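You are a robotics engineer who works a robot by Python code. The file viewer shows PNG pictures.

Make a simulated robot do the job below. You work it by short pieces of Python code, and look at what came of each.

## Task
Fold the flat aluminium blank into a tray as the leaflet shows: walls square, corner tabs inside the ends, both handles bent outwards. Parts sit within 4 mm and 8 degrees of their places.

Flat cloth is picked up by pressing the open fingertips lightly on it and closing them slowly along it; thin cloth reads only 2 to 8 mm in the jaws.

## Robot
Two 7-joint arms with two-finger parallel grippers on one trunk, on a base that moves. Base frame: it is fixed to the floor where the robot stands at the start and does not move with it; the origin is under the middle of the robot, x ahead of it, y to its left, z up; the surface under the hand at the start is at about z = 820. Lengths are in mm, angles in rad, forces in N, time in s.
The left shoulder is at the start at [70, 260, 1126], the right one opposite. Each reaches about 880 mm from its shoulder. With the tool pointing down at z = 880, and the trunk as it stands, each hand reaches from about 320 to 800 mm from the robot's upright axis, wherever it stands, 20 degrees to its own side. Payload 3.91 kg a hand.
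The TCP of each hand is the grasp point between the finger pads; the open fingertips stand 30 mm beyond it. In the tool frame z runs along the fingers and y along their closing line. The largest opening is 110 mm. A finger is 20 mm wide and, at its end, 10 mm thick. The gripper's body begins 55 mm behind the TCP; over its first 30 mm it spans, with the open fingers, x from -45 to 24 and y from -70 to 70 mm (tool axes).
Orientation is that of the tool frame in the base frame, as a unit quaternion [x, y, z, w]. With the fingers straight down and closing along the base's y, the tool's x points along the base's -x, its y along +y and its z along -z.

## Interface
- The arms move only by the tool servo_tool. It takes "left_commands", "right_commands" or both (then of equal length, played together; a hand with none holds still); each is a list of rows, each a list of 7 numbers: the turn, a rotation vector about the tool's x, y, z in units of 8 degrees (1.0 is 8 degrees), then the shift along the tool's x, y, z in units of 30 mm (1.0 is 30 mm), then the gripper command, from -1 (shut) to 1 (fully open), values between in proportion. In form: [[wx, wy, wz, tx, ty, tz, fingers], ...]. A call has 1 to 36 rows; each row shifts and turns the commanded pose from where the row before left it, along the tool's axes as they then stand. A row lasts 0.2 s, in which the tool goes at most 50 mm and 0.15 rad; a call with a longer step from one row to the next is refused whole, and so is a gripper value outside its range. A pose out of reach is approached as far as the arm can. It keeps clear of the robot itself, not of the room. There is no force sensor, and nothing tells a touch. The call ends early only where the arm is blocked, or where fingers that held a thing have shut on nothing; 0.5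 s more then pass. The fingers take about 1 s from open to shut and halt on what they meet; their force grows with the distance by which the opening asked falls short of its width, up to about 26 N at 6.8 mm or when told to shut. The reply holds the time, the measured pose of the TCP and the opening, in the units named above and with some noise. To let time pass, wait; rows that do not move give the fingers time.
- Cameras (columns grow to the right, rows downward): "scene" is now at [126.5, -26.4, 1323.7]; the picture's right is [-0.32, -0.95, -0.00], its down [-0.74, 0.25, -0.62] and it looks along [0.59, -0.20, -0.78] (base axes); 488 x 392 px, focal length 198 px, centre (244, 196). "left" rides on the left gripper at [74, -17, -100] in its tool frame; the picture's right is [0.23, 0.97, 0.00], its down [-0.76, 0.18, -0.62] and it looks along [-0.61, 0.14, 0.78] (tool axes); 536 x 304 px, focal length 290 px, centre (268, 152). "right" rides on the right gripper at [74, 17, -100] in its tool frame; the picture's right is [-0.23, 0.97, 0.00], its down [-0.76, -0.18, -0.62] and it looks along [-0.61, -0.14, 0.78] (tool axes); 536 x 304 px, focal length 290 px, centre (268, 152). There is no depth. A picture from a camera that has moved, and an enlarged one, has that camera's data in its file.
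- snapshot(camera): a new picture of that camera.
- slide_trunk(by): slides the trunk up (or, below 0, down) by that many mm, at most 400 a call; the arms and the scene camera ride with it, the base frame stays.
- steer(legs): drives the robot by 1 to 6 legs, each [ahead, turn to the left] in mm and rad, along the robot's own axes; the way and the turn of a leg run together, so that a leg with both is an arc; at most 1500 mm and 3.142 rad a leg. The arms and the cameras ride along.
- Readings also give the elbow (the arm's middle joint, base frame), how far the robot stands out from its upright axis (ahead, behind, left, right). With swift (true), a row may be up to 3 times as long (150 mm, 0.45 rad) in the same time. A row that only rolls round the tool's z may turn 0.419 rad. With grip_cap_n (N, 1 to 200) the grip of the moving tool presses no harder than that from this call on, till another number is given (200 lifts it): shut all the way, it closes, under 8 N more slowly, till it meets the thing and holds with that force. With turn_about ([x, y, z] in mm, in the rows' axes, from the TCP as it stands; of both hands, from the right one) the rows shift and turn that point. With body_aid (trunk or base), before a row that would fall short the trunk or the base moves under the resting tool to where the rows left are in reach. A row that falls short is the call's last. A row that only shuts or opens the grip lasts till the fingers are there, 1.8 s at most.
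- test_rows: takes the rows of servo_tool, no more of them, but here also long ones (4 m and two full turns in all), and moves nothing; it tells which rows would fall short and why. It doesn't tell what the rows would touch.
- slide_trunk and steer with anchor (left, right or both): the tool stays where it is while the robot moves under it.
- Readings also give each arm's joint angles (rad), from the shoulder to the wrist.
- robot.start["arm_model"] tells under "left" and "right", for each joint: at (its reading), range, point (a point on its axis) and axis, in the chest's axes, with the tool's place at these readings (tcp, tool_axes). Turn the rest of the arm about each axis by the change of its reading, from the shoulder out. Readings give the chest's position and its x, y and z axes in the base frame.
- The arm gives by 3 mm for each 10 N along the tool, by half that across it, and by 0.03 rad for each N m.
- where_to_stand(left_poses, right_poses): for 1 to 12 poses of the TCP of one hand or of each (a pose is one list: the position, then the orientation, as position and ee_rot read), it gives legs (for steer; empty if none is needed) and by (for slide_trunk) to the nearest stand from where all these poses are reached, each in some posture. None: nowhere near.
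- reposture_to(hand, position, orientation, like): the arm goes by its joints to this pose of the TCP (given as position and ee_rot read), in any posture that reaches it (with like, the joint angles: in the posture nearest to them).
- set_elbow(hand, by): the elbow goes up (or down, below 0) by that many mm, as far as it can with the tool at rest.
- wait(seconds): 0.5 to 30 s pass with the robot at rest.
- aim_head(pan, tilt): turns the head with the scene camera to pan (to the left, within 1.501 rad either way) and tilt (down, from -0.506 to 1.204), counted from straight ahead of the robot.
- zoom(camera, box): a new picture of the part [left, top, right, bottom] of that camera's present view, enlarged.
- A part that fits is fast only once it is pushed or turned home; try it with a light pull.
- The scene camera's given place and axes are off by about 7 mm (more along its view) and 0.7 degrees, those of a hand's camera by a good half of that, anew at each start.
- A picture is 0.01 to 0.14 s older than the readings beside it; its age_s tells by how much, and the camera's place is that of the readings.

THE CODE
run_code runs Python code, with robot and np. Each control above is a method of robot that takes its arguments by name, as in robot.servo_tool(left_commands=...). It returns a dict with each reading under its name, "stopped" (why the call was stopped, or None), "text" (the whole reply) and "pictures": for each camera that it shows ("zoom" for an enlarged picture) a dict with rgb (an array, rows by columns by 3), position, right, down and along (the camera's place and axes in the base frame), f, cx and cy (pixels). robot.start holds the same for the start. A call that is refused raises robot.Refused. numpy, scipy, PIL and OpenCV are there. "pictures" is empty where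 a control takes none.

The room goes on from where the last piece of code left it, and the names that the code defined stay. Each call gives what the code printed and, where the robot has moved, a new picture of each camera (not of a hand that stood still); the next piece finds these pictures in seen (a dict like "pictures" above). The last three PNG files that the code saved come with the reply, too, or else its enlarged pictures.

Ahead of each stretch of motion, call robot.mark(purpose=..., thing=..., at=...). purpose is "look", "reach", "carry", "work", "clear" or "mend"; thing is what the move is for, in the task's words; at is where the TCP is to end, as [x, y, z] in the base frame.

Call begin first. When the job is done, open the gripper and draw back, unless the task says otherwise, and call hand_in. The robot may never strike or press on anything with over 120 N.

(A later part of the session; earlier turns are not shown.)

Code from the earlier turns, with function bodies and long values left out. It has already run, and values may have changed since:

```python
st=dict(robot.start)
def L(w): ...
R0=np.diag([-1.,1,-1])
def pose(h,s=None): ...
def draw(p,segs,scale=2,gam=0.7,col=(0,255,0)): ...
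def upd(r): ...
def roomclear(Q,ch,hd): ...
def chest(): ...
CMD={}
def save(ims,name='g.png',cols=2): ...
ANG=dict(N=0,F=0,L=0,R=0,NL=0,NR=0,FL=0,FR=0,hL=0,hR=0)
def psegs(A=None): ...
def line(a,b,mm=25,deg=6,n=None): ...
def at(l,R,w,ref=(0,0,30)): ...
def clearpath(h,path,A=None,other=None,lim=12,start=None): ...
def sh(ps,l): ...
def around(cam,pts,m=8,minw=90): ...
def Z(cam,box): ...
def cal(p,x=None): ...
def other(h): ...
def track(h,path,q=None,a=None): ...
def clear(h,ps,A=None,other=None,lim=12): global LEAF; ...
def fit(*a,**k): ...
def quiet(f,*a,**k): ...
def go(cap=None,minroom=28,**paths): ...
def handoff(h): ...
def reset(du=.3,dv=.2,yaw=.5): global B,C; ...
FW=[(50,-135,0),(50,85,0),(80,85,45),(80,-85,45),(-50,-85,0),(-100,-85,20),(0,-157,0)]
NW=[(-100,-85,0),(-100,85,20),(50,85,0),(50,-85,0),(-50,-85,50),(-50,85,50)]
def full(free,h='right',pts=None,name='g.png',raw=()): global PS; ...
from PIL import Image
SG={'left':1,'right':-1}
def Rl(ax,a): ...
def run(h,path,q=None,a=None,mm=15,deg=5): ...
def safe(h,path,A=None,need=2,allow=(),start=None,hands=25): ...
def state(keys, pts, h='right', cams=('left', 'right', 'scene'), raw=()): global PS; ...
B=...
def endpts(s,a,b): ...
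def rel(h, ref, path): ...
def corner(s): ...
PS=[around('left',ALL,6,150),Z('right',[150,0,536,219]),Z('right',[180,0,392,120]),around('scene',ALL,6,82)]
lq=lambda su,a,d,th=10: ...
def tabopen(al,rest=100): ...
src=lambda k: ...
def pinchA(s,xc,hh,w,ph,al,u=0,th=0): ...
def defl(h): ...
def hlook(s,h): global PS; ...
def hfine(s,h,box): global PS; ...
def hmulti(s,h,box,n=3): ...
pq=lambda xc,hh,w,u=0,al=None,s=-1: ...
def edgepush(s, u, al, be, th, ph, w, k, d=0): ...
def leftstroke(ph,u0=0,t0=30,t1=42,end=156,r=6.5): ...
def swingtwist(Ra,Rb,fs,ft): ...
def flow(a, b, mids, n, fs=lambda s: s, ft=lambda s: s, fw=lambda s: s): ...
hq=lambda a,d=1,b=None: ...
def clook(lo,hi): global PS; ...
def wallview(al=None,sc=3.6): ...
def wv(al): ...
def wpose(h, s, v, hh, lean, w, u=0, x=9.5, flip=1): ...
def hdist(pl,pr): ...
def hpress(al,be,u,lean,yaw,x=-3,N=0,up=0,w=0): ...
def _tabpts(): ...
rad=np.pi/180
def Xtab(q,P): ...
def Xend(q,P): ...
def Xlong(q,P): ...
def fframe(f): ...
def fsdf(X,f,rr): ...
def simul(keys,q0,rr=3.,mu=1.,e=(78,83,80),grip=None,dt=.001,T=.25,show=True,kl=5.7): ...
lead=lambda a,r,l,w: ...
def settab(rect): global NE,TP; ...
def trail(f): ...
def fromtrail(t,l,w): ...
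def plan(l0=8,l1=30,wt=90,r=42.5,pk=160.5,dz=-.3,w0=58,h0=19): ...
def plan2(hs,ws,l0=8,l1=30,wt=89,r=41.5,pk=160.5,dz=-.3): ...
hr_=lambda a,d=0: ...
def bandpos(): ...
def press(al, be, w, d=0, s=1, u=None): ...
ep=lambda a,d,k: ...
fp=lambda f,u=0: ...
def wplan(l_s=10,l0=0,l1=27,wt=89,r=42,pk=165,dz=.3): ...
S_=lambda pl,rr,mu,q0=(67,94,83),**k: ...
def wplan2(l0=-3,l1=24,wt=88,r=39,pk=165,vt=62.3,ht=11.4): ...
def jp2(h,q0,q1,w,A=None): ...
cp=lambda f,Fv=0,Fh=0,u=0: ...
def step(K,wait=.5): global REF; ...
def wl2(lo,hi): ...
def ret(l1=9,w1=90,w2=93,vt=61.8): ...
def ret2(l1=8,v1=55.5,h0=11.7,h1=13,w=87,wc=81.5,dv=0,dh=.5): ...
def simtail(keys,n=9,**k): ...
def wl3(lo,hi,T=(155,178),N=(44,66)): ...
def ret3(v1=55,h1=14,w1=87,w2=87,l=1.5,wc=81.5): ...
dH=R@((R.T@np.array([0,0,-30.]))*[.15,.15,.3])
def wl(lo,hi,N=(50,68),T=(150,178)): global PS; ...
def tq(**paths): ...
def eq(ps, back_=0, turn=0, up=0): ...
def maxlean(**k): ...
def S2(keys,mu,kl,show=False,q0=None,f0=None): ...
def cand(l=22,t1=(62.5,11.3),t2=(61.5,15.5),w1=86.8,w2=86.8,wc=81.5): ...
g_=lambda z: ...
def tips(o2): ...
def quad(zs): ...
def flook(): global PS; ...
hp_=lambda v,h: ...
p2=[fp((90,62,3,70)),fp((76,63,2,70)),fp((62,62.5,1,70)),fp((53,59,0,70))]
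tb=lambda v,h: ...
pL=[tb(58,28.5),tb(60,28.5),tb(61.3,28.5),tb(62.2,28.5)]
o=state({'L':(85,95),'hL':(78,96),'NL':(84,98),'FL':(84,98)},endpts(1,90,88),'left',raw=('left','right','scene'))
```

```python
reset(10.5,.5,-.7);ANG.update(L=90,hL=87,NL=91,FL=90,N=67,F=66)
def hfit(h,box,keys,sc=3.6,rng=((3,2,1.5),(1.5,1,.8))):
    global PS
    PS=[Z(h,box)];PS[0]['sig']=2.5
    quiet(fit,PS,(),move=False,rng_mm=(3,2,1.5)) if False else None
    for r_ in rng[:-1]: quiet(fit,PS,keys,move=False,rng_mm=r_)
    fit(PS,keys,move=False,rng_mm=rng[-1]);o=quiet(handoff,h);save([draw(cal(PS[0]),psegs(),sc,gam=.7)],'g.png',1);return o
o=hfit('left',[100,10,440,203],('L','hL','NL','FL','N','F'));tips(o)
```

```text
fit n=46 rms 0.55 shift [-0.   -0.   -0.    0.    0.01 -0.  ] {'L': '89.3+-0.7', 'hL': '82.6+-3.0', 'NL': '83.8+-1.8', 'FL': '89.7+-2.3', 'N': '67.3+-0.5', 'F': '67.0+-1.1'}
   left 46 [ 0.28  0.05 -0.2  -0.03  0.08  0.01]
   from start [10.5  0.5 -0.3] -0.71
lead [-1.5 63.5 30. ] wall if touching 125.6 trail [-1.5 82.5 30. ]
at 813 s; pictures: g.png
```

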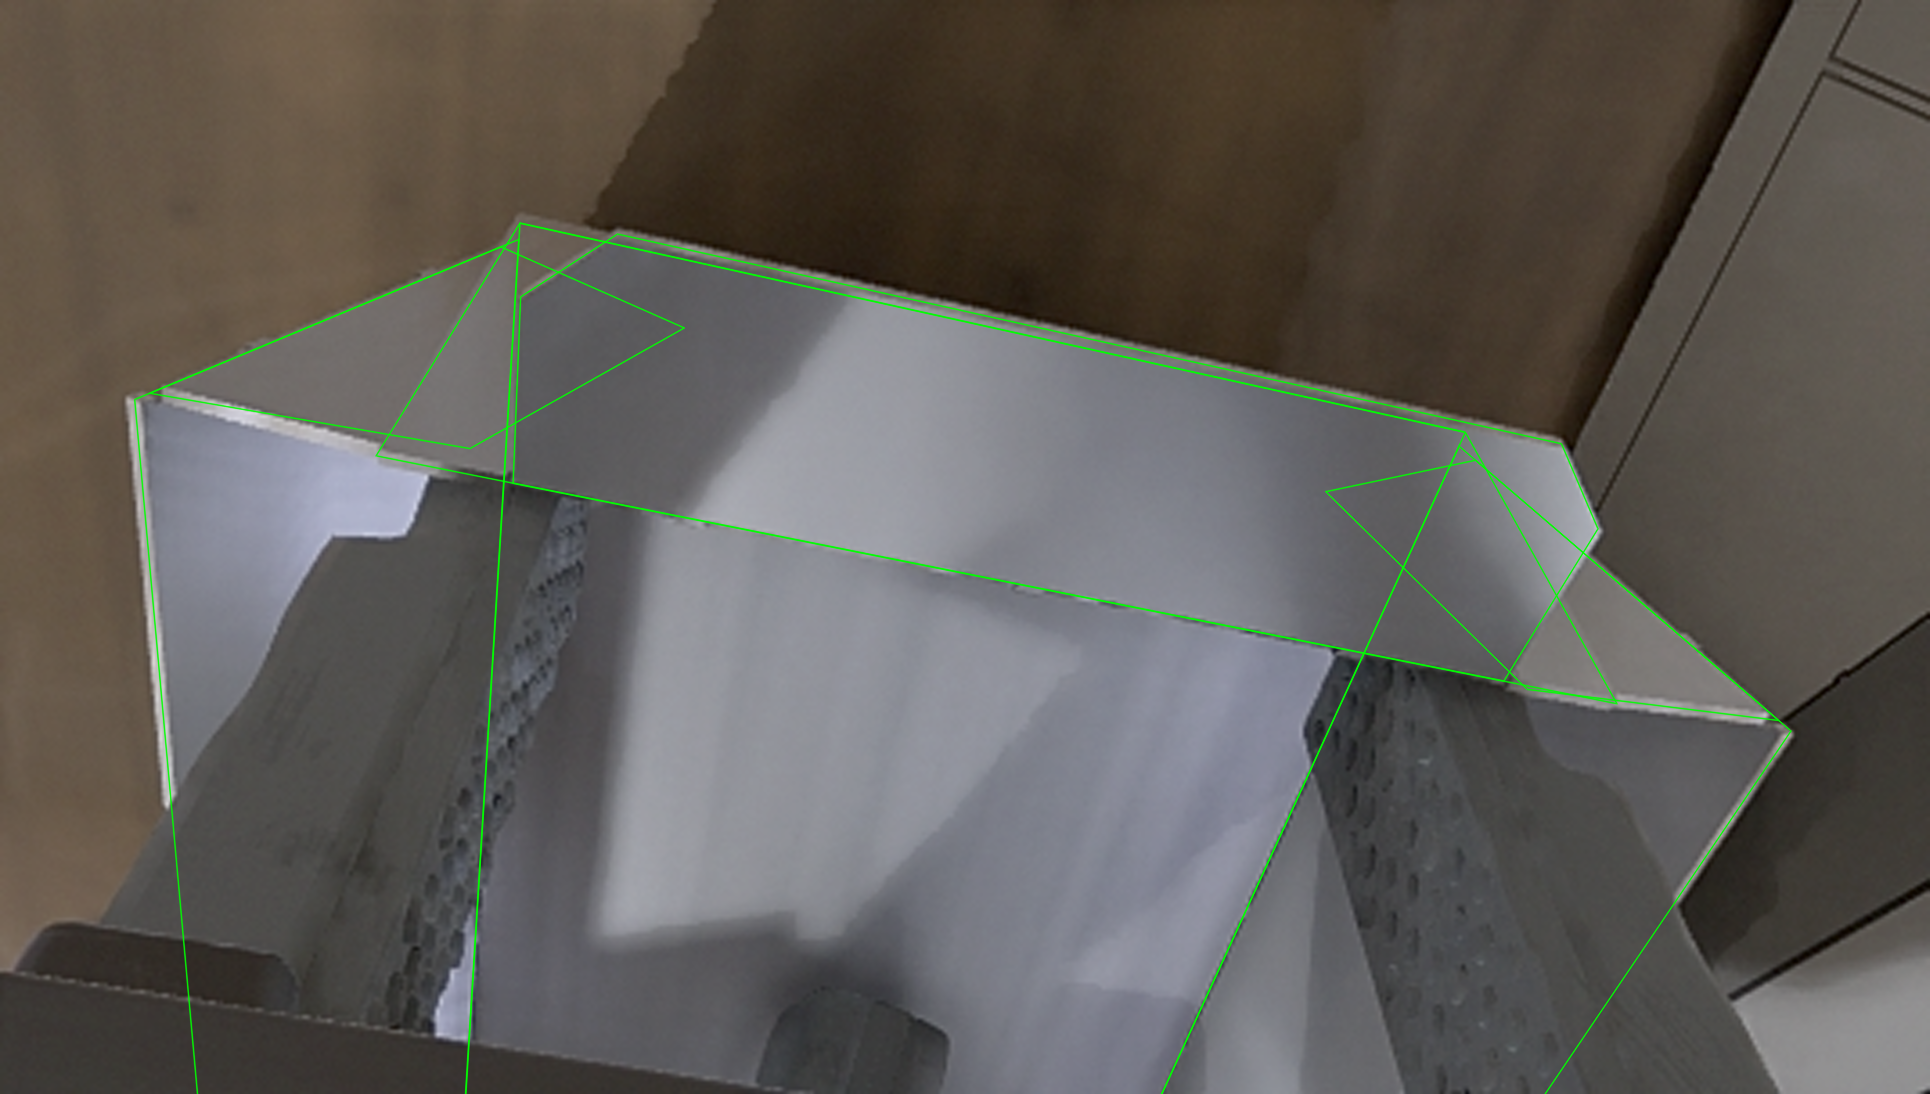

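```python
ANG.update(NL=90,hL=86);CMD['left']=(CMD['left'][0]+B@np.array([-1.2,1,1.2]),CMD['left'][1])
def lw(su,u,hh,v=50,w=64,bk=0,lean=0):
    # left hand closing along u; the pad of the finger on side su has its lower edge at (su*u, v, hh)
    R=B@Rl('y',-bk)@Rl('x',-lean)@Rl('z',-90*SG['left'])@R0;k=np.sign((B.T@R)[0,1])
    return at((su*u,v,hh),R,w,(0,su*k*w/2,30))
print((B.T@lw(-1,75,40,bk=6)[1]).round(2))
uw=lambda al,hh:49.7+(hh+.75)/np.tan(al*rad)+.76
A0=[tb(57,30),fp((52,42,0,64)),fp((47,54,0,64),-4),lw(-1,52,57,53,bk=3),lw(-1,67,57,51,bk=5),lw(-1,75,51,bk=5),lw(-1,75,42,bk=5),lw(-1,72,39,bk=5)]
A1=[lw(-1,u,39,bk=b) for u,b in ((65,4),(58,3),(52,2),(47,1),(uw(102,39)-1,0))]
A2=[lw(-1,u,39) for u in (45,48,51,54)]+[lw(-1,57,45),lw(-1,54,56),lw(1,32,58),lw(1,52,58,bk=-1),lw(1,68,57,bk=-2),lw(1,76,51,bk=-2),lw(1,76,42,bk=-2),lw(1,73,39,bk=-2)]
A3=[lw(1,u,39,bk=b) for u,b in ((66,-2),(59,-2),(52,-1),(47,0),(uw(102,39)-1,0))]
print(clearpath('left',A0[1:],None,other('left'),start=A0[0],lim=8));print(clear('left',A1[-1],dict(N=102),other('left'),lim=8),clear('right',other('left'),dict(N=103,F=103),lim=15))
print(clearpath('left',A2[4:],dict(N=88),other('left'),start=A2[3],lim=12))
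Q=quiet(track,'left',A0+A1+A2+A3);ch,hd=chest();print(np.c_[Q.round(2),roomclear(Q,ch,hd).round()][::2])
print(tq(left=A0+A1+A2+A3),tq(left=(A0+A1+A2+A3)[2::3]))
```

```text
[[-0.    0.99  0.1 ]
 [ 1.    0.    0.  ]
 [-0.    0.1  -0.99]]
{'tip+1:FL': 7.8, 'tip-1:NL': 7.7, 'bump:other': 27, 'tip-1:N': 2.8, 'body:other': 41}
{'tip-1:N': -0.7, 'body:other': 40, 'bump:other': 26} {'tip+1:base': -0.3, 'tip-1:base': -0.0}
{'tip-1:N': 3.6, 'body:other': 42, 'bump:other': 29, 'tip+1:F': 3.4}
[[  0.39  -0.07  -0.61   1.35   0.86  -1.79  -1.82 120.  ]
 [  0.42  -0.04  -0.69   1.42   0.87  -1.88  -1.76 119.  ]
 [  0.36   0.05  -0.85   1.61   0.92  -1.88  -1.64  79.  ]
 [  0.33   0.04  -0.84   1.6    0.93  -1.83  -1.65  76.  ]
 [  0.34   0.01  -0.79   1.54   0.92  -1.82  -1.69  88.  ]
 [  0.37  -0.03  -0.73   1.46   0.9   -1.82  -1.74 106.  ]
 [  0.39  -0.06  -0.68   1.39   0.87  -1.83  -1.77 120.  ]
 [  0.38  -0.05  -0.7    1.41   0.88  -1.84  -1.76 116.  ]
 [  0.38  -0.04  -0.72   1.44   0.89  -1.85  -1.74 110.  ]
 [  0.4   -0.01  -0.76   1.49   0.89  -1.91  -1.71 107.  ]
 [  0.48  -0.1   -0.63   1.3    0.85  -1.86  -1.79 120.  ]
 [  0.53  -0.16  -0.52   1.15   0.81  -1.78  -1.84 120.  ]
 [  0.51  -0.17  -0.5    1.13   0.8   -1.74  -1.85 120.  ]
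 [  0.48  -0.14  -0.55   1.2    0.83  -1.78  -1.83 120.  ]
 [  0.44  -0.11  -0.6    1.28   0.86  -1.78  -1.82 120.  ]]
every row is in reach every row is in reach
at 813 s; pictures: scene
```

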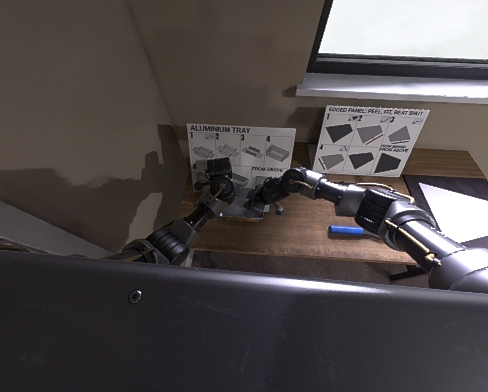

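```python
A0=[tb(57,30),fp((52,42,0,70)),fp((47,54,0,70),-4),lw(-1,54,58,53,bk=3,w=70),lw(-1,69,58,51,bk=5,w=70),lw(-1,77,52,bk=5,w=70),lw(-1,76.5,43,bk=5,w=70),lw(-1,73,39,bk=5,w=70)]
safe('left',A0[1:],start=A0[0],need=3,hands=22)
pR=[(CMD['right'][0]+dH*.33*k,CMD['right'][1],0) for k in (0,.5,1)]
robot.mark(purpose='reach',thing='near long wall: stand it square',at=A0[-1][0].tolist())
go(left=A0,right=pR)
o=full(('N','L','hL','NL'),'left',list(NW),raw=('left','right','scene'));print(st['left_joint angles'])
```

```text
left {'tip+1:FL': 7.8, 'tip+1:L': 9.8, 'tip-1:NL': 7.7, 'tip-1:L': 9.8, 'bump:other': 27, 'tip-1:N': 3.8, 'body:other': 41}
fit n=107 rms 0.60 shift [ 0.05 -0.02 -0.08  0.01  0.   -0.03] {'N': '67.6+-0.3', 'L': '89.5+-0.4', 'hL': '84.7+-2.1', 'NL': '87.2+-2.3'}
   left 54 [ 0.41  0.7  -0.83 -0.01  0.08 -0.05]
   right 42 [ 0.2   0.79 -0.23  0.07 -0.11 -0.04]
   scene 11 [ 0.02  0.02 -0.02 -0.03  0.04 -0.02]
   from start [11.17  0.88 -0.38] -0.47
left true tip - commanded [[ 1.43 -0.41  0.41]]
[0.323, 0.019, -0.806, 1.566, 0.89, -1.81, -1.649]
at 816 s; pictures: scene, left, g.png
```

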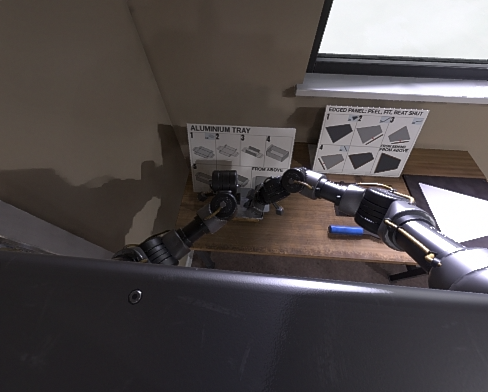

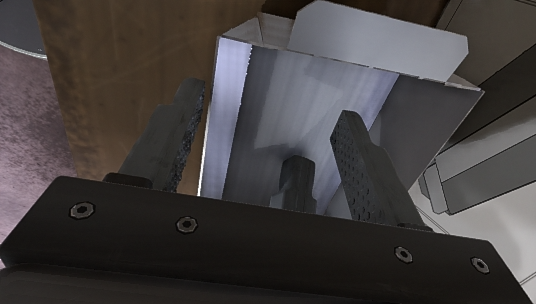

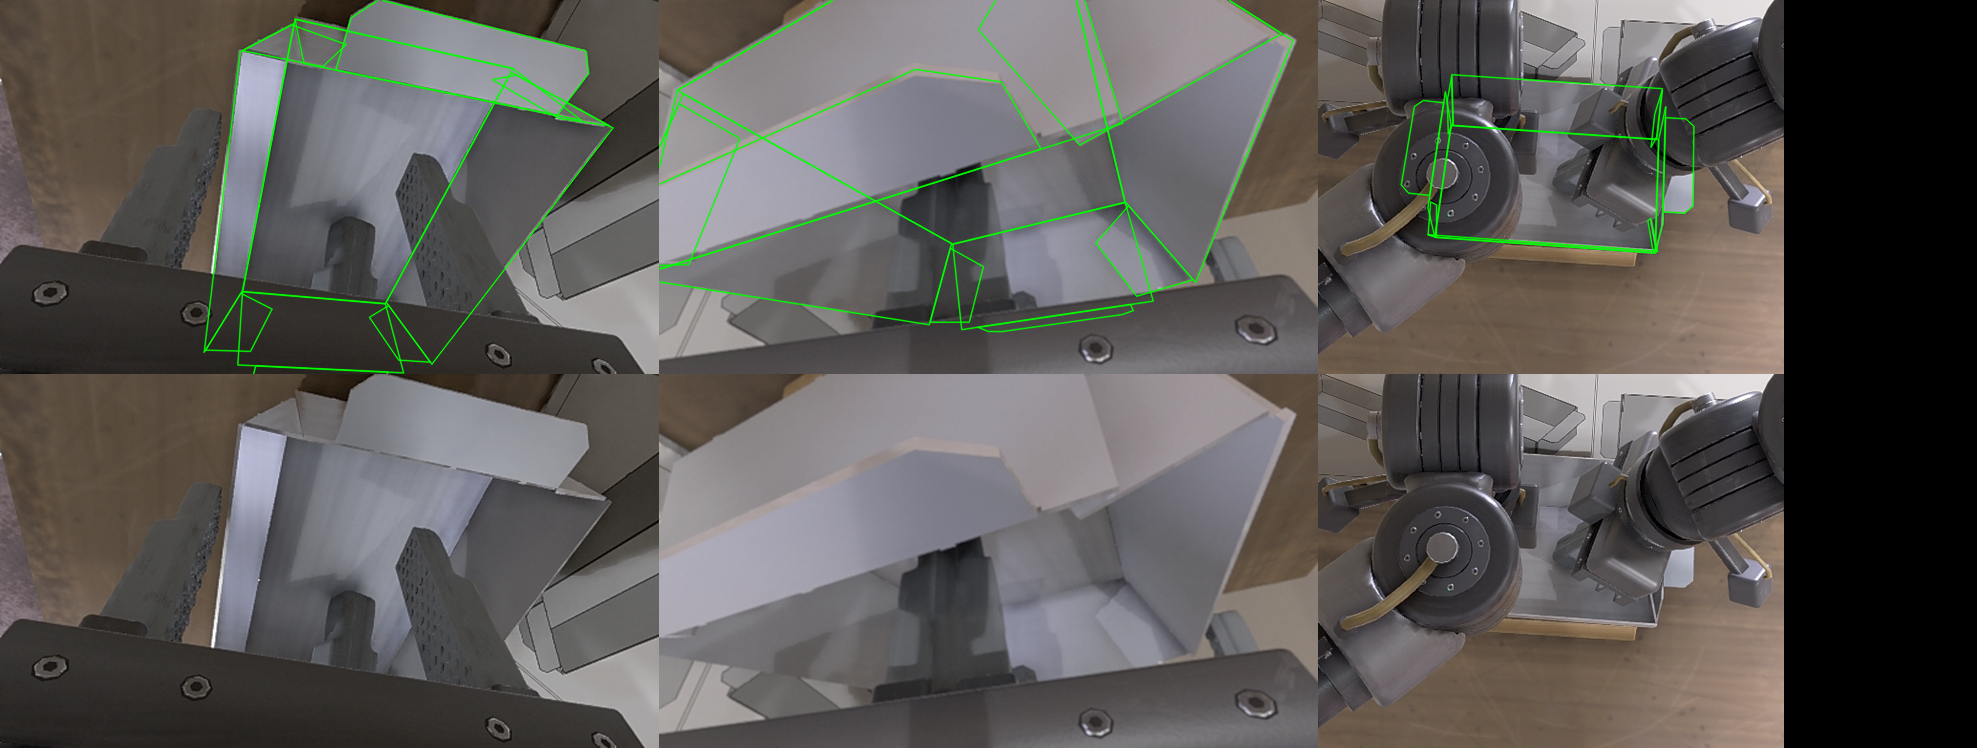

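```python
CMD['left']=(CMD['left'][0]+B@(.8*o),CMD['left'][1])
A1=[lw(-1,u,hh,bk=b,w=70) for u,hh,b in ((68.5,39,4.5),(63,40.7,4),(57,42,3),(51,42.5,2),(46,42.5,1),(uw(101,42)-1,42,0))]
robot.mark(purpose='work',thing='near long wall: stand it square',at=A1[-1][0].tolist())
go(left=A1);upd(robot.wait(seconds=1.5));ANG['N']=100;ANG['NL']=90
o=state({'N':(92,108)},NW,'left');im0=np.array(Image.open('g.png'));defl('left')
go(left=rel('left',A1[-1],[lw(-1,u,42.3,w=70) for u in (44,47,50,53,56,59)]));upd(robot.wait(seconds=1))
o=state({'N':(80,96)},NW,'left',raw=('left','right','scene'));save([im0,np.array(Image.open('g.png'))],'g.png',1)
```

```text
scan N [(103.0, 0.525), (97.0, 0.347), (93.0, 0.144)]
(array([11.4,  0.9, -0.3]), -0.5) {'N': 103.2} hand off [ 0.02 -0.27 -0.44] t None
left tip read-cmd: blank axes [-0.9 -0.5 -1.4] tool axes [-0.5 -0.9  1.4] turn [ 0.  -0.3 -0.1] w 69.9 70 chest [-0.0025, 0.0006, 1.0] -0.3791 [1.7, 1.1, -0.393]
scan N [(89.0, 0.562), (86.0, 0.51)]
(array([10.3,  1.2, -0.3]), -0.7) {'N': 89.4} hand off [-0.83 -0.12 -0.47] t None
at 821 s; pictures: scene, left, g.png
```

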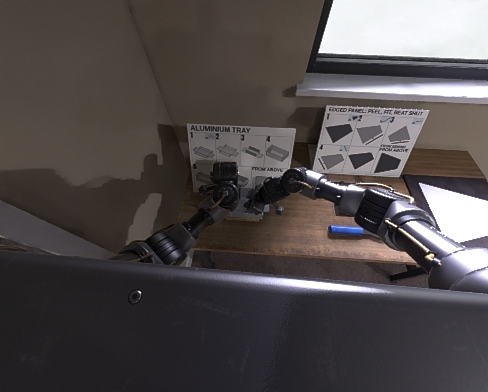

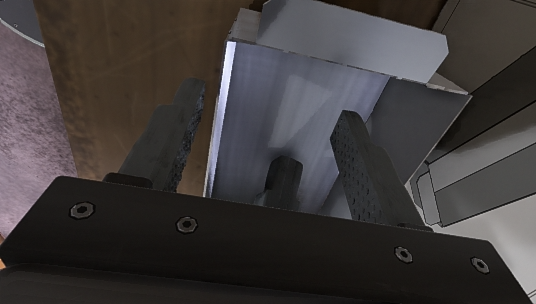

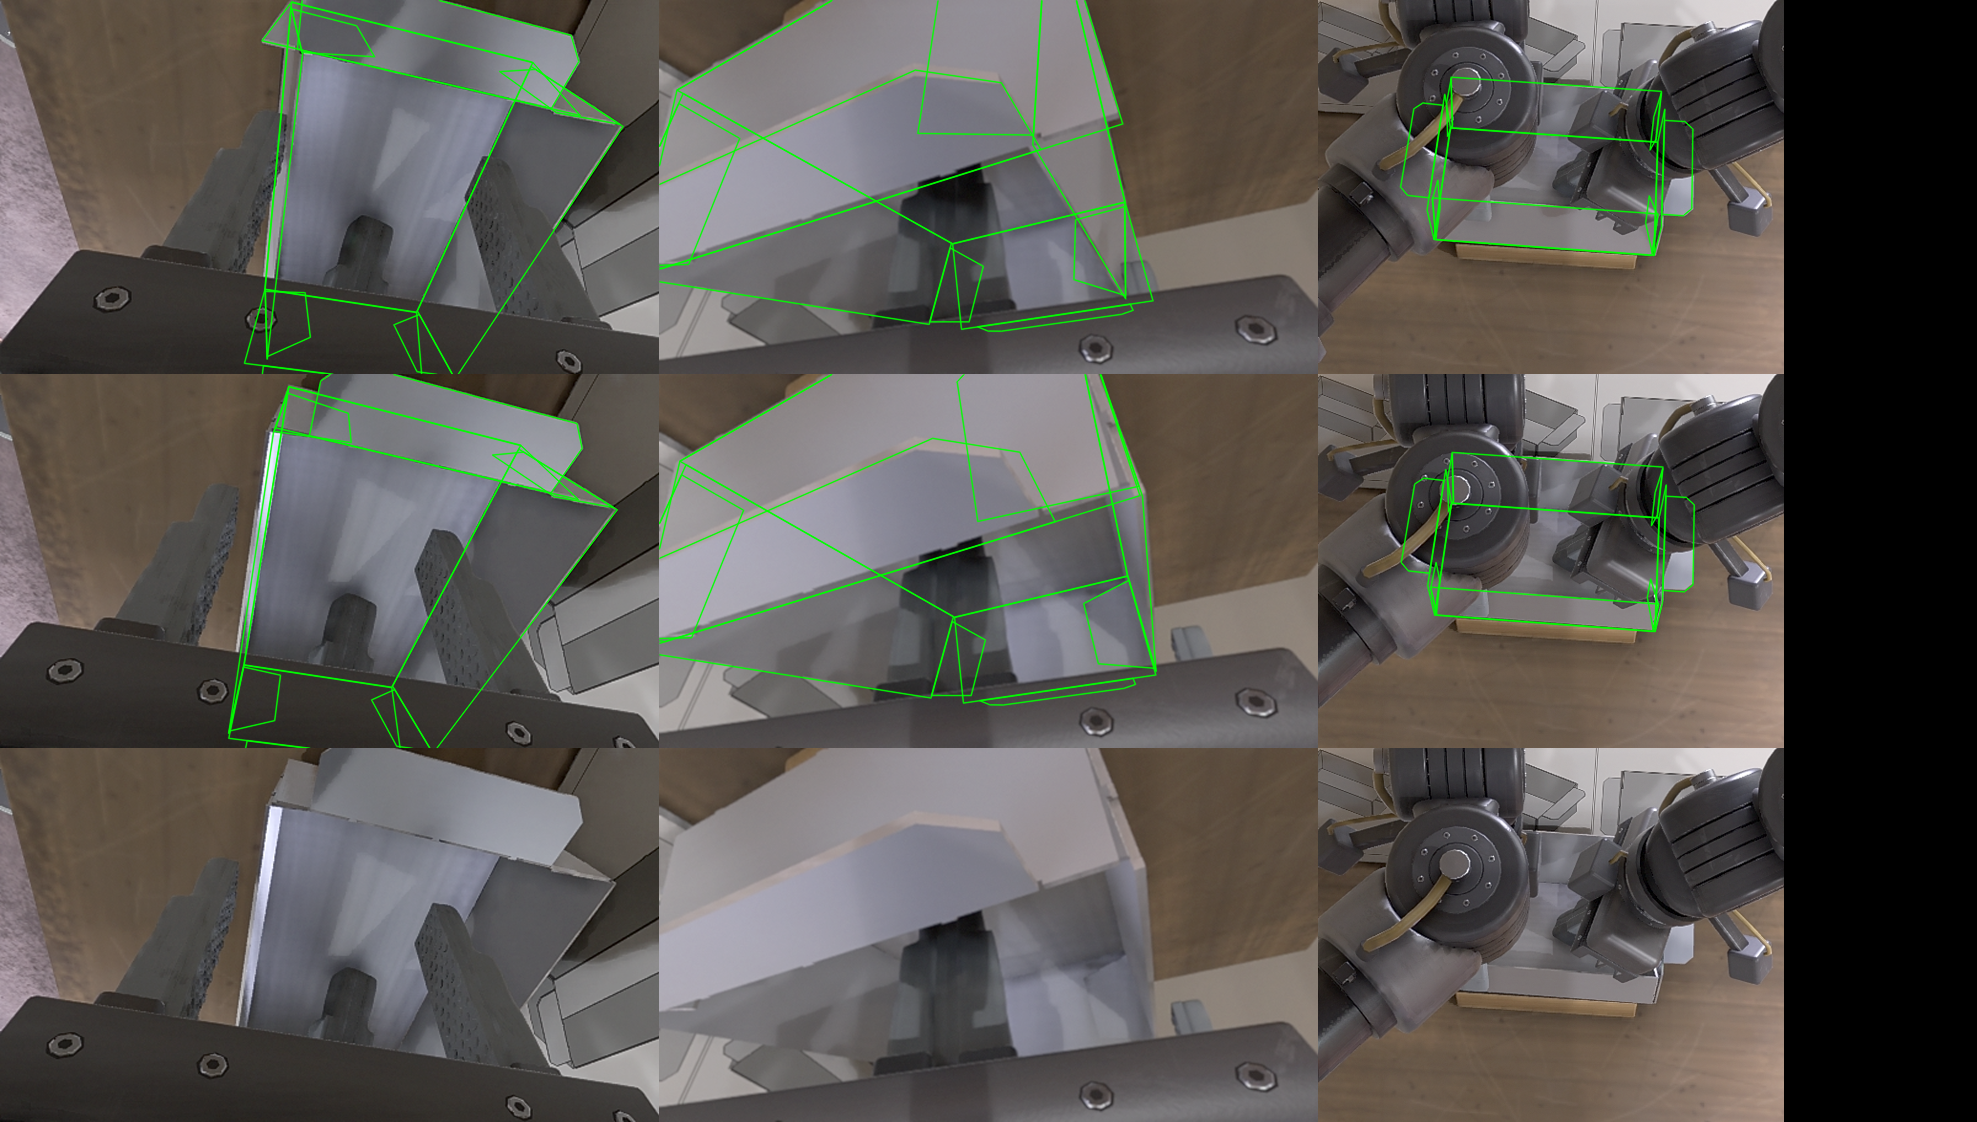

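```python
def cz(cam,pt,wd=40,sc=1.8,gam=.7): return draw(around(cam,[pt],0,wd),[],sc,gam=gam)[:540]
save([np.hstack([cz('left',(-50,83,49)),cz('right',(-50,-84,49),70)]),np.hstack([cz('scene',(-50,-84,30),30),cz('right',(-50,84,30),90)])],'g.png',1)
```

```text
at 821 s; pictures: g.png
```

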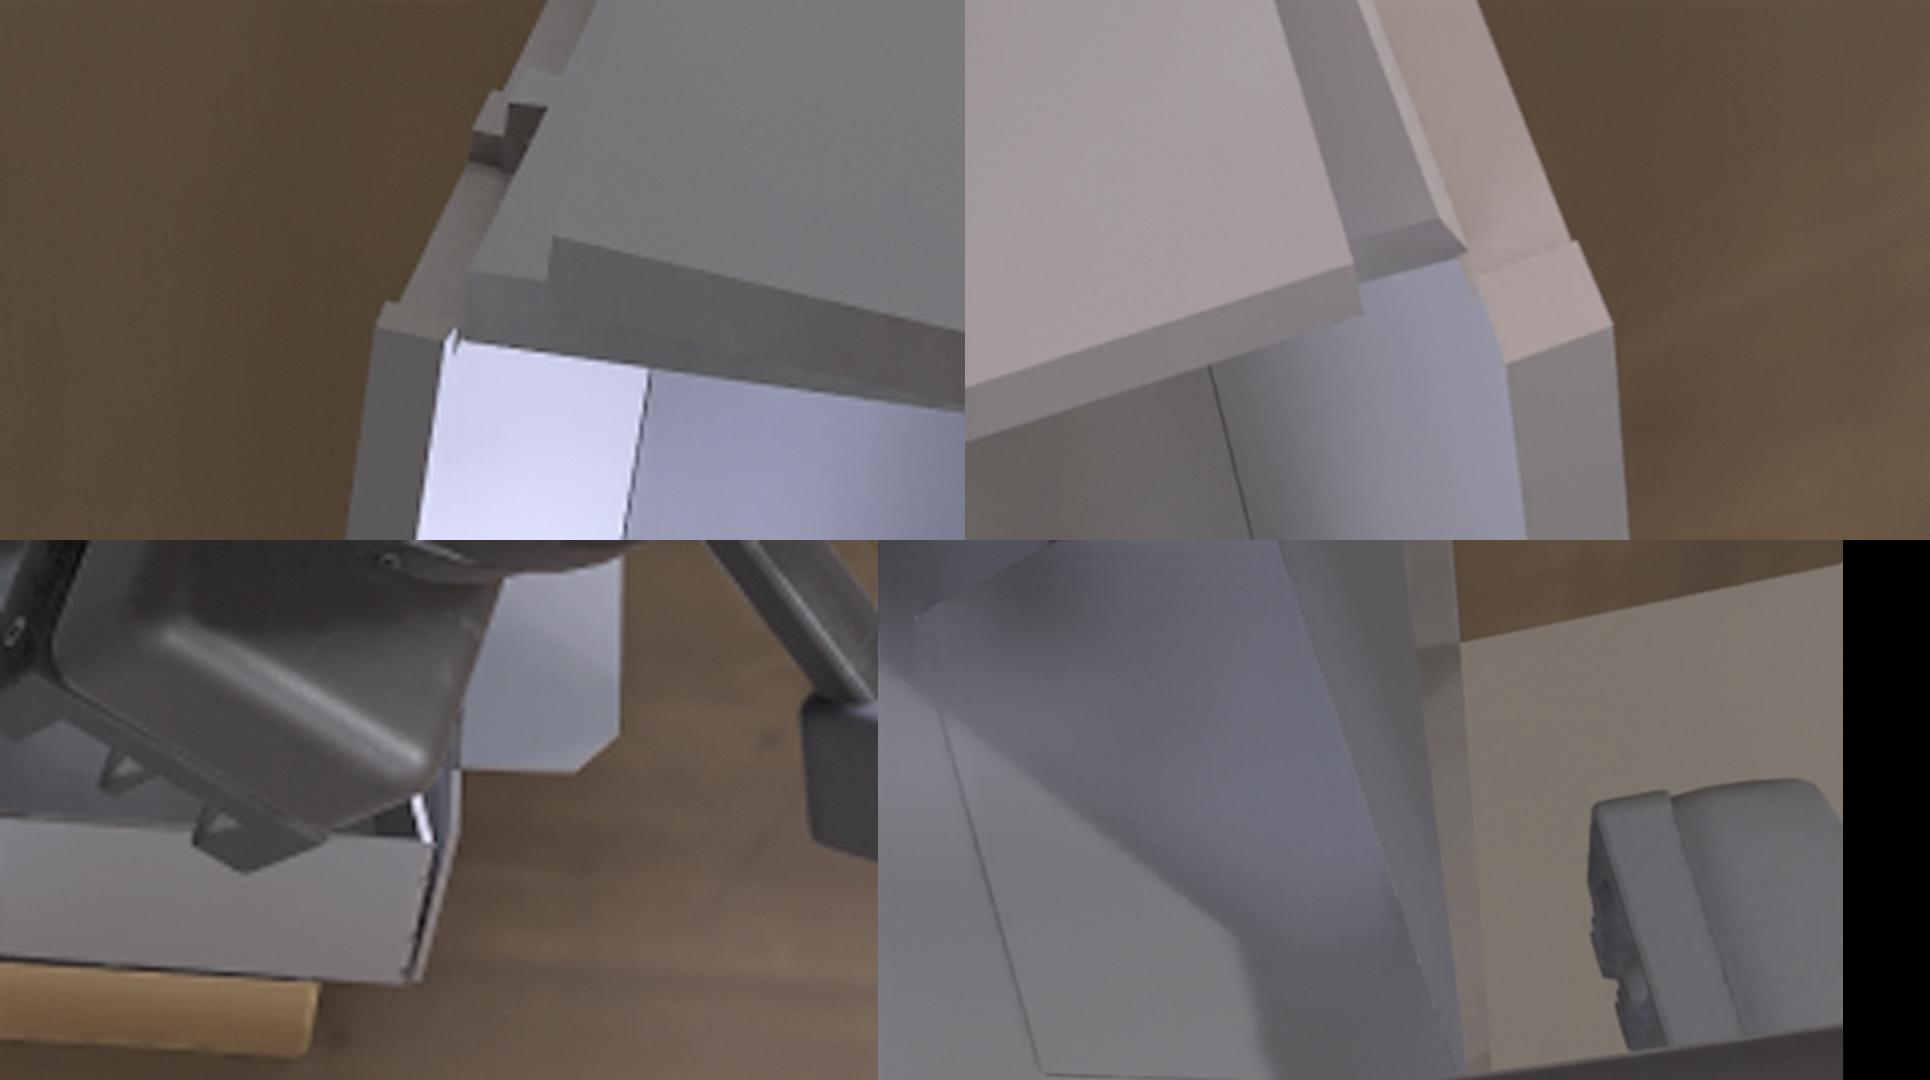

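```python
reset(10.9,.9,-.6);ANG['N']=87.5;CMD['left']=(CMD['left'][0]+B@np.array([-.5,0,-.3]),CMD['left'][1])
kw=dict(v=54,w=74,lean=-1.5)
A2=[lw(-1,59,50,51,w=74),lw(-1,54,57,52,w=74,lean=-.5),lw(1,36,59,53,w=74,lean=-1),lw(1,54,59,bk=-1,**kw),lw(1,70,57.5,bk=-2,**kw),lw(1,77.5,52,bk=-2.5,**kw),lw(1,77,43,bk=-2.5,**kw),lw(1,74,39,bk=-2.5,**kw)]
A3=[lw(1,u,hh,bk=b,**kw) for u,hh,b in ((69,39,-2.5),(63,40.7,-2),(57,42,-1.5),(51,42.5,-1),(46,42.5,-.5),(uw(101,42)-.5,42,0))]
print(clearpath('left',A2,None,other('left'),lim=25),clear('left',A3[-1],dict(F=102),other('left')))
Q=quiet(track,'left',A2+A3);print(Q.round(2)[3:10]);print(tq(left=A2+A3),tq(left=[A2[1],A2[5],A2[7],A3[-1]]))
for ex in (8,16,24): print(ex,tq(left=[A2[1],A2[5],A2[7],sh(A2[7],(ex,-ex/2,0))]))
```

```text
{'tip+1:L': 22.0, 'tip+1:hL': 22.4, 'tip-1:N': 5.8, 'tip-1:NL': 21.6, 'body:other': 42, 'bump:other': 30, 'tip-1:L': 19.7, 'tip+1:FL': 18.7, 'tip-1:hL': 19.8, 'tip+1:F': 4.4, 'tip+1:leaf': 22.0, 'fin+1:F': 21.9} {'tip+1:F': 0.2, 'tip-1:N': 8.5, 'body:other': 42, 'bump:other': 30}
[[ 0.47 -0.07 -0.65  1.33  0.8  -1.87 -1.72]
 [ 0.51 -0.11 -0.59  1.24  0.77 -1.84 -1.75]
 [ 0.52 -0.14 -0.55  1.18  0.76 -1.81 -1.77]
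 [ 0.52 -0.15 -0.53  1.15  0.75 -1.78 -1.78]
 [ 0.51 -0.15 -0.53  1.15  0.75 -1.77 -1.78]
 [ 0.5  -0.14 -0.55  1.18  0.76 -1.78 -1.78]
 [ 0.48 -0.12 -0.58  1.22  0.78 -1.8  -1.77]]
every row is in reach every row is in reach
8 every row is in reach
16 every row is in reach
24 every row is in reach
at 821 s; pictures: scene
```

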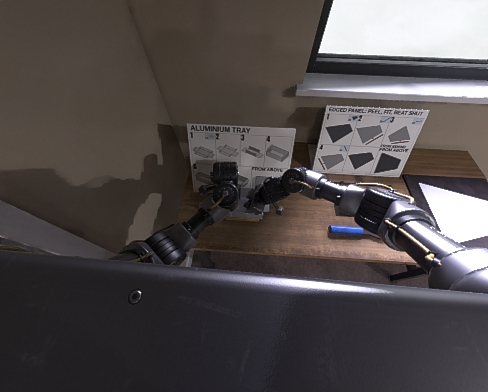

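```python
robot.mark(purpose='reach',thing='far long wall: stand it square',at=A2[-1][0].tolist())
go(left=A2);print(st['left_joint angles'])
o=full(('F','N','L','hL'),'left',list(FW),raw=('left','right','scene'))
```

```text
[0.511, -0.161, -0.527, 1.126, 0.778, -1.756, -1.805]
fit n=106 rms 0.69 shift [ 0.1  -0.17  0.04  0.01  0.01  0.01] {'F': '69.0+-0.5', 'N': '89.3+-0.3', 'L': '90.7+-0.6', 'hL': '79.8+-6.7'}
   left 25 [ 0.24 -0.46  1.67 -0.    0.03 -0.03]
   right 42 [ 0.73  0.48  0.14 -0.04 -0.05 -0.13]
   scene 39 [ 0.   -0.03 -0.02  0.03  0.02 -0.  ]
   from start [10.59  1.93 -0.26] -0.67
left true tip - commanded [[ 0.54 -1.04 -3.39]]
at 823 s; pictures: scene, left, g.png
```

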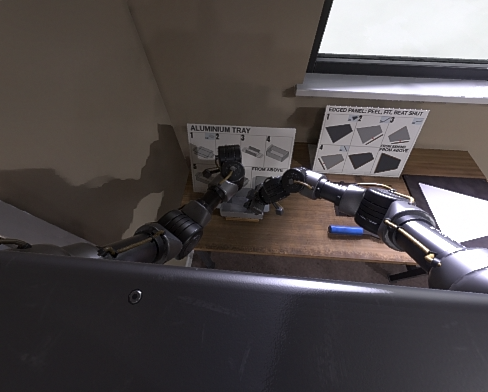

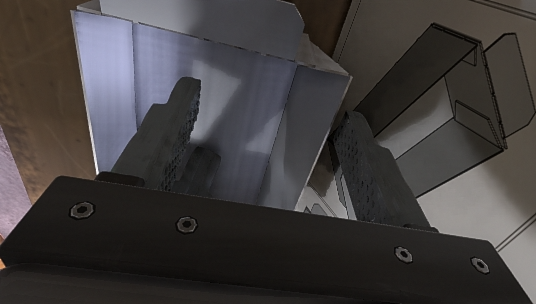

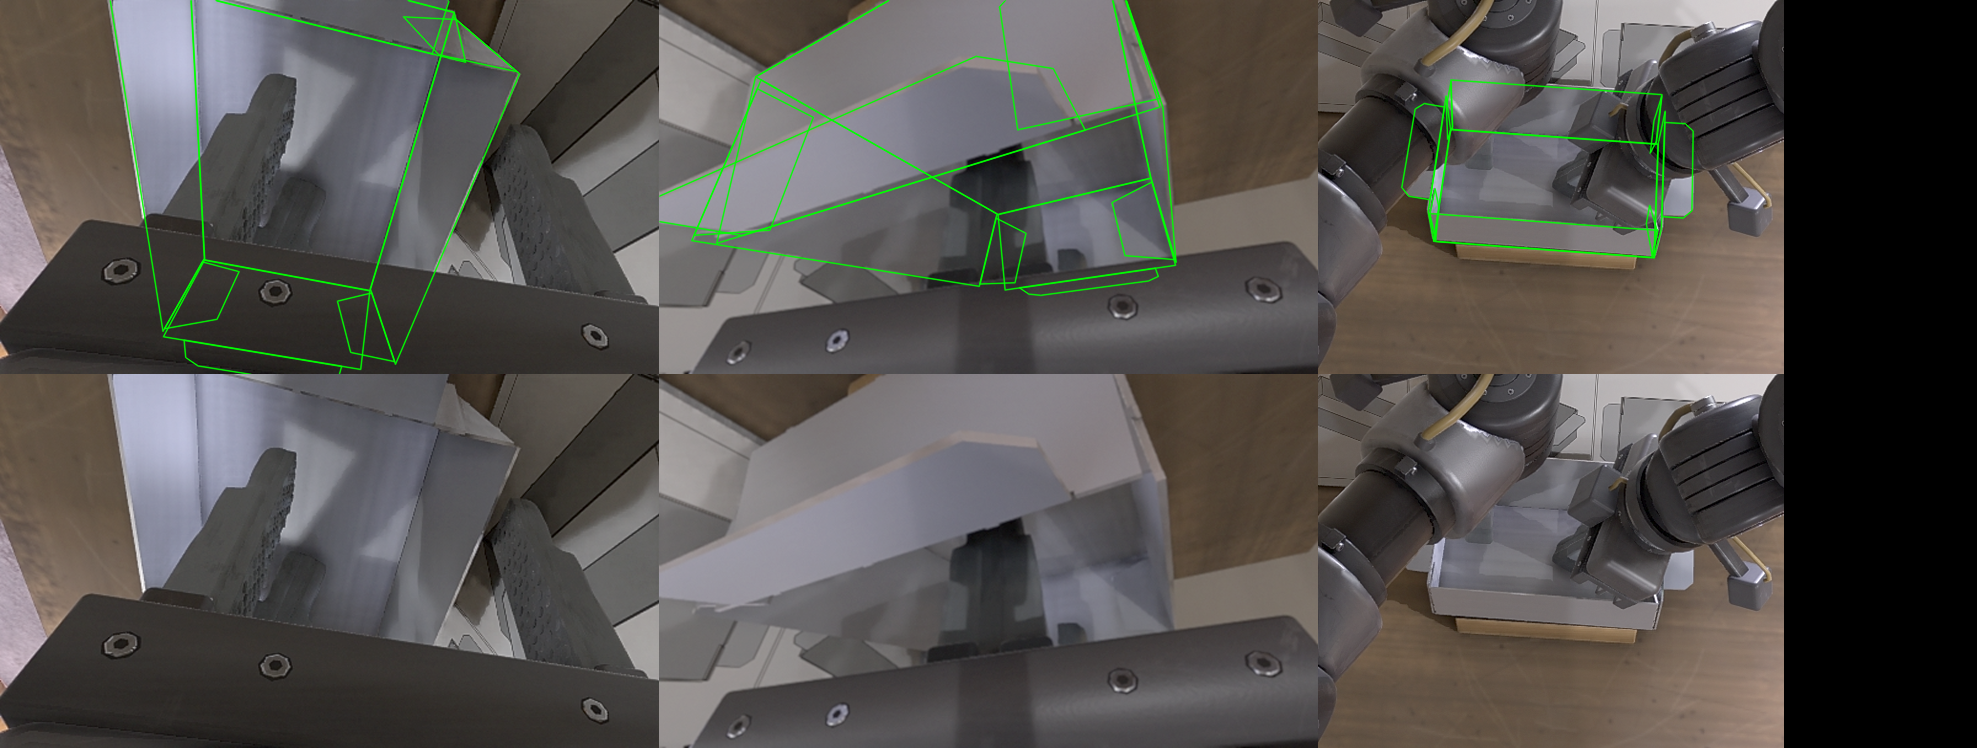

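```python
reset(10.8,1,-.6);CMD['left']=(CMD['left'][0]+B@np.array([.3,0,-1.5]),CMD['left'][1])
A3=[lw(1,u,hh,bk=b,**kw) for u,hh,b in ((69,39,-2.5),(63,40.7,-2),(57,42,-1.5),(51,42.5,-1),(46,42.5,-.5),(uw(101,42)-.7,42,0))]
robot.mark(purpose='work',thing='far long wall: stand it square',at=A3[-1][0].tolist())
go(left=A3);upd(robot.wait(seconds=1.5))
o=state({'F':(92,108)},FW,'left');im0=np.array(Image.open('g.png'));defl('left')
go(left=rel('left',A3[-1],[lw(1,u,42.3,**kw) for u in (44,47,50,53,56,59)]));upd(robot.wait(seconds=1))
o=state({'F':(80,96)},FW,'left');save([im0,np.array(Image.open('g.png')),np.hstack([cz('left',(50,83,49)),cz('right',(50,-84,49),70)]),np.hstack([cz('left',(-50,83,49)),cz('right',(-50,-84,49),70)])],'g.png',1)
```

```text
scan F [(99.0, 0.699), (101.0, 0.655), (103.0, 0.506)]
(array([10.5,  2.1, -0.3]), -0.5) {'F': 100.9} hand off [ 0.95 -0.7  -0.47] t None
left tip read-cmd: blank axes [ 0.9  0.3 -0.2] tool axes [0.2 0.9 0.2] turn [ 0.2  0.1 -0.2] w 73.9 74 chest [-0.0022, 0.0005, 1.0] -0.3791 [1.7, 1.1, -0.393]
scan F [(88.0, 0.746), (93.0, 0.355)]
(array([10.3,  1.8, -0.3]), -0.6) {'F': 88.1} hand off [ 0.24 -0.88 -1.89] t None
at 829 s; pictures: scene, left, g.png
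```

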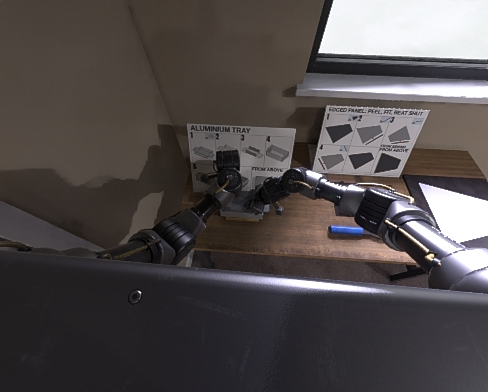

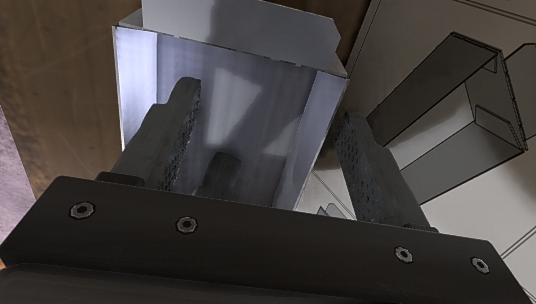

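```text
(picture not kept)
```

```python
reset(10.6,1.2,-.6);ANG.update(F=88.6,N=87.4,L=89.6,hL=86,NL=90,FL=90)
CMD['left']=(CMD['left'][0]+B@np.array([.3,0,-1]),CMD['left'][1])
lh=lambda u,hh,w,v=58:at((u,v,hh),B@Rl('z',-90*SG['left'])@R0,w)
pL=[lh(22,51,74,55),lh(19,57,74,56),lh(10,58,68,57),lh(2,57,50),lh(0,50,30),lh(0,35,24),lh(0,18,24),lh(0,6,24),lh(0,1,24),lh(0,-2,24),lh(0,-5,24)]
print(clearpath('left',pL[:-3],None,other('left'),lim=12),run('left',pL),tq(left=pL))
rp=lambda v,hh,l=6,w=50,u=0:wpose('right',-1,v,hh,l,w,u)   # v is the trailing (outer) corner
t,R=pose('right');r0=(t,R,0);r1=sh(r0,(0,0,6))
pR=[r0,r1]+line(r1,rp(66,46,12),n=6)
print(np.array([L(p+30*R[:,2]) for p,R,w in pR]).round().T)
print(clearpath('right',pR[2:]+[rp(71,33),rp(81,30)],None,lh(0,0,24),start=r1,lim=12),run('right',pR+[rp(71,33),rp(81,30)]),tq(right=pR+[rp(71,33),rp(81,30)]))
def ncorner(): return cz('right',(-50,-84,49),70)
```

```text
{'tip+1:F': 7.4, 'bump:other': 23, 'wrist:other': 38, 'tip+1:base': 6.0, 'tip-1:base': 6.0} (0.13, 120.0, array([ 0.36, -0.15, -0.5 ,  1.23,  0.79, -1.63, -1.83])) every row is in reach
[[  5.   5.   4.   3.   2.   1.   1.   0.]
 [-12. -12. -20. -27. -34. -42. -49. -57.]
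 [  4.  10.  16.  23.  29.  35.  42.  48.]]
{'tip+1:base': 8.5, 'tip-1:base': 8.8, 'body:other': 37, 'bump:other': 27, 'wrist:other': 43, 'tip+1:NR': -0.7, 'tip-1:FR': -0.7, 'tip+1:R': 0.7, 'tip+1:hR': 0.7, 'tip-1:R': 0.7, 'tip-1:hR': 0.7, 'fin+1:R': 7.0, 'fin+1:hR': 7.0, 'fin-1:R': 7.0, 'fin-1:hR': 7.0} (0.23, 200, array([ 1.05,  0.1 , -1.53,  1.15, -1.23, -0.4 ,  0.93])) every row is in reach
at 829 s; pictures: scene
```

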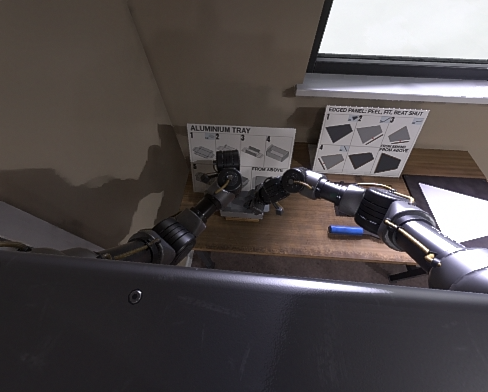

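```python
lh=lambda u,hh,w,v=61,bk=-8:at((u,v,hh),B@Rl('y',-bk)@Rl('z',-90*SG['left'])@R0,w)
pL=[lh(22,51,74,55,0),lh(19,57,74,56,-1),lh(10,59,66,58,-2),lh(2,57,40,60,-3),lh(0,50,20,61,-4),lh(0,36,0,61,-6),lh(0,20,0,61,-7.5),lh(0,8,0)]
safe('left',pL,need=3,hands=22);print(quiet(track,'left',pL+[lh(0,-5,0)]).round(2)[-4:])
robot.mark(purpose='reach',thing='tray floor: hold it down',at=lh(0,1,0)[0].tolist())
go(left=pL);o=full((),'left',list(endpts(1,90,86)));print(st['left_joint angles'])
im0=np.array(Image.open('g.png'));save([im0,np.hstack([ncorner(),cz('right',(50,-84,49),70)])],'g.png',1)
```

```text
left {'tip+1:F': 7.4, 'bump:other': 30, 'tip+1:base': 6.6, 'tip-1:base': 8.0, 'wrist:other': 44}
[[ 0.44 -0.1  -0.57  1.27  0.8  -1.87 -1.79]
 [ 0.44 -0.13 -0.52  1.19  0.78 -1.82 -1.82]
 [ 0.44 -0.15 -0.48  1.13  0.77 -1.78 -1.84]
 [ 0.44 -0.18 -0.44  1.09  0.75 -1.72 -1.85]]
fit n=64 rms 0.63 shift [ 0.1   0.02 -0.1  -0.01 -0.    0.01] {}
   left 35 [ 0.95  0.67 -0.48  0.    0.09 -0.03]
   right 7 [ 1.33  1.86 -0.64 -0.1   0.02  0.06]
   scene 22 [ 0.07  0.02  0.01 -0.05  0.12 -0.01]
   from start [11.32  0.86 -0.4 ] -0.49
left true tip - commanded [[0.66 0.18 2.12]]
[0.447, -0.155, -0.487, 1.129, 0.803, -1.782, -1.864]
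at 831 s; pictures: scene, left, g.png
```

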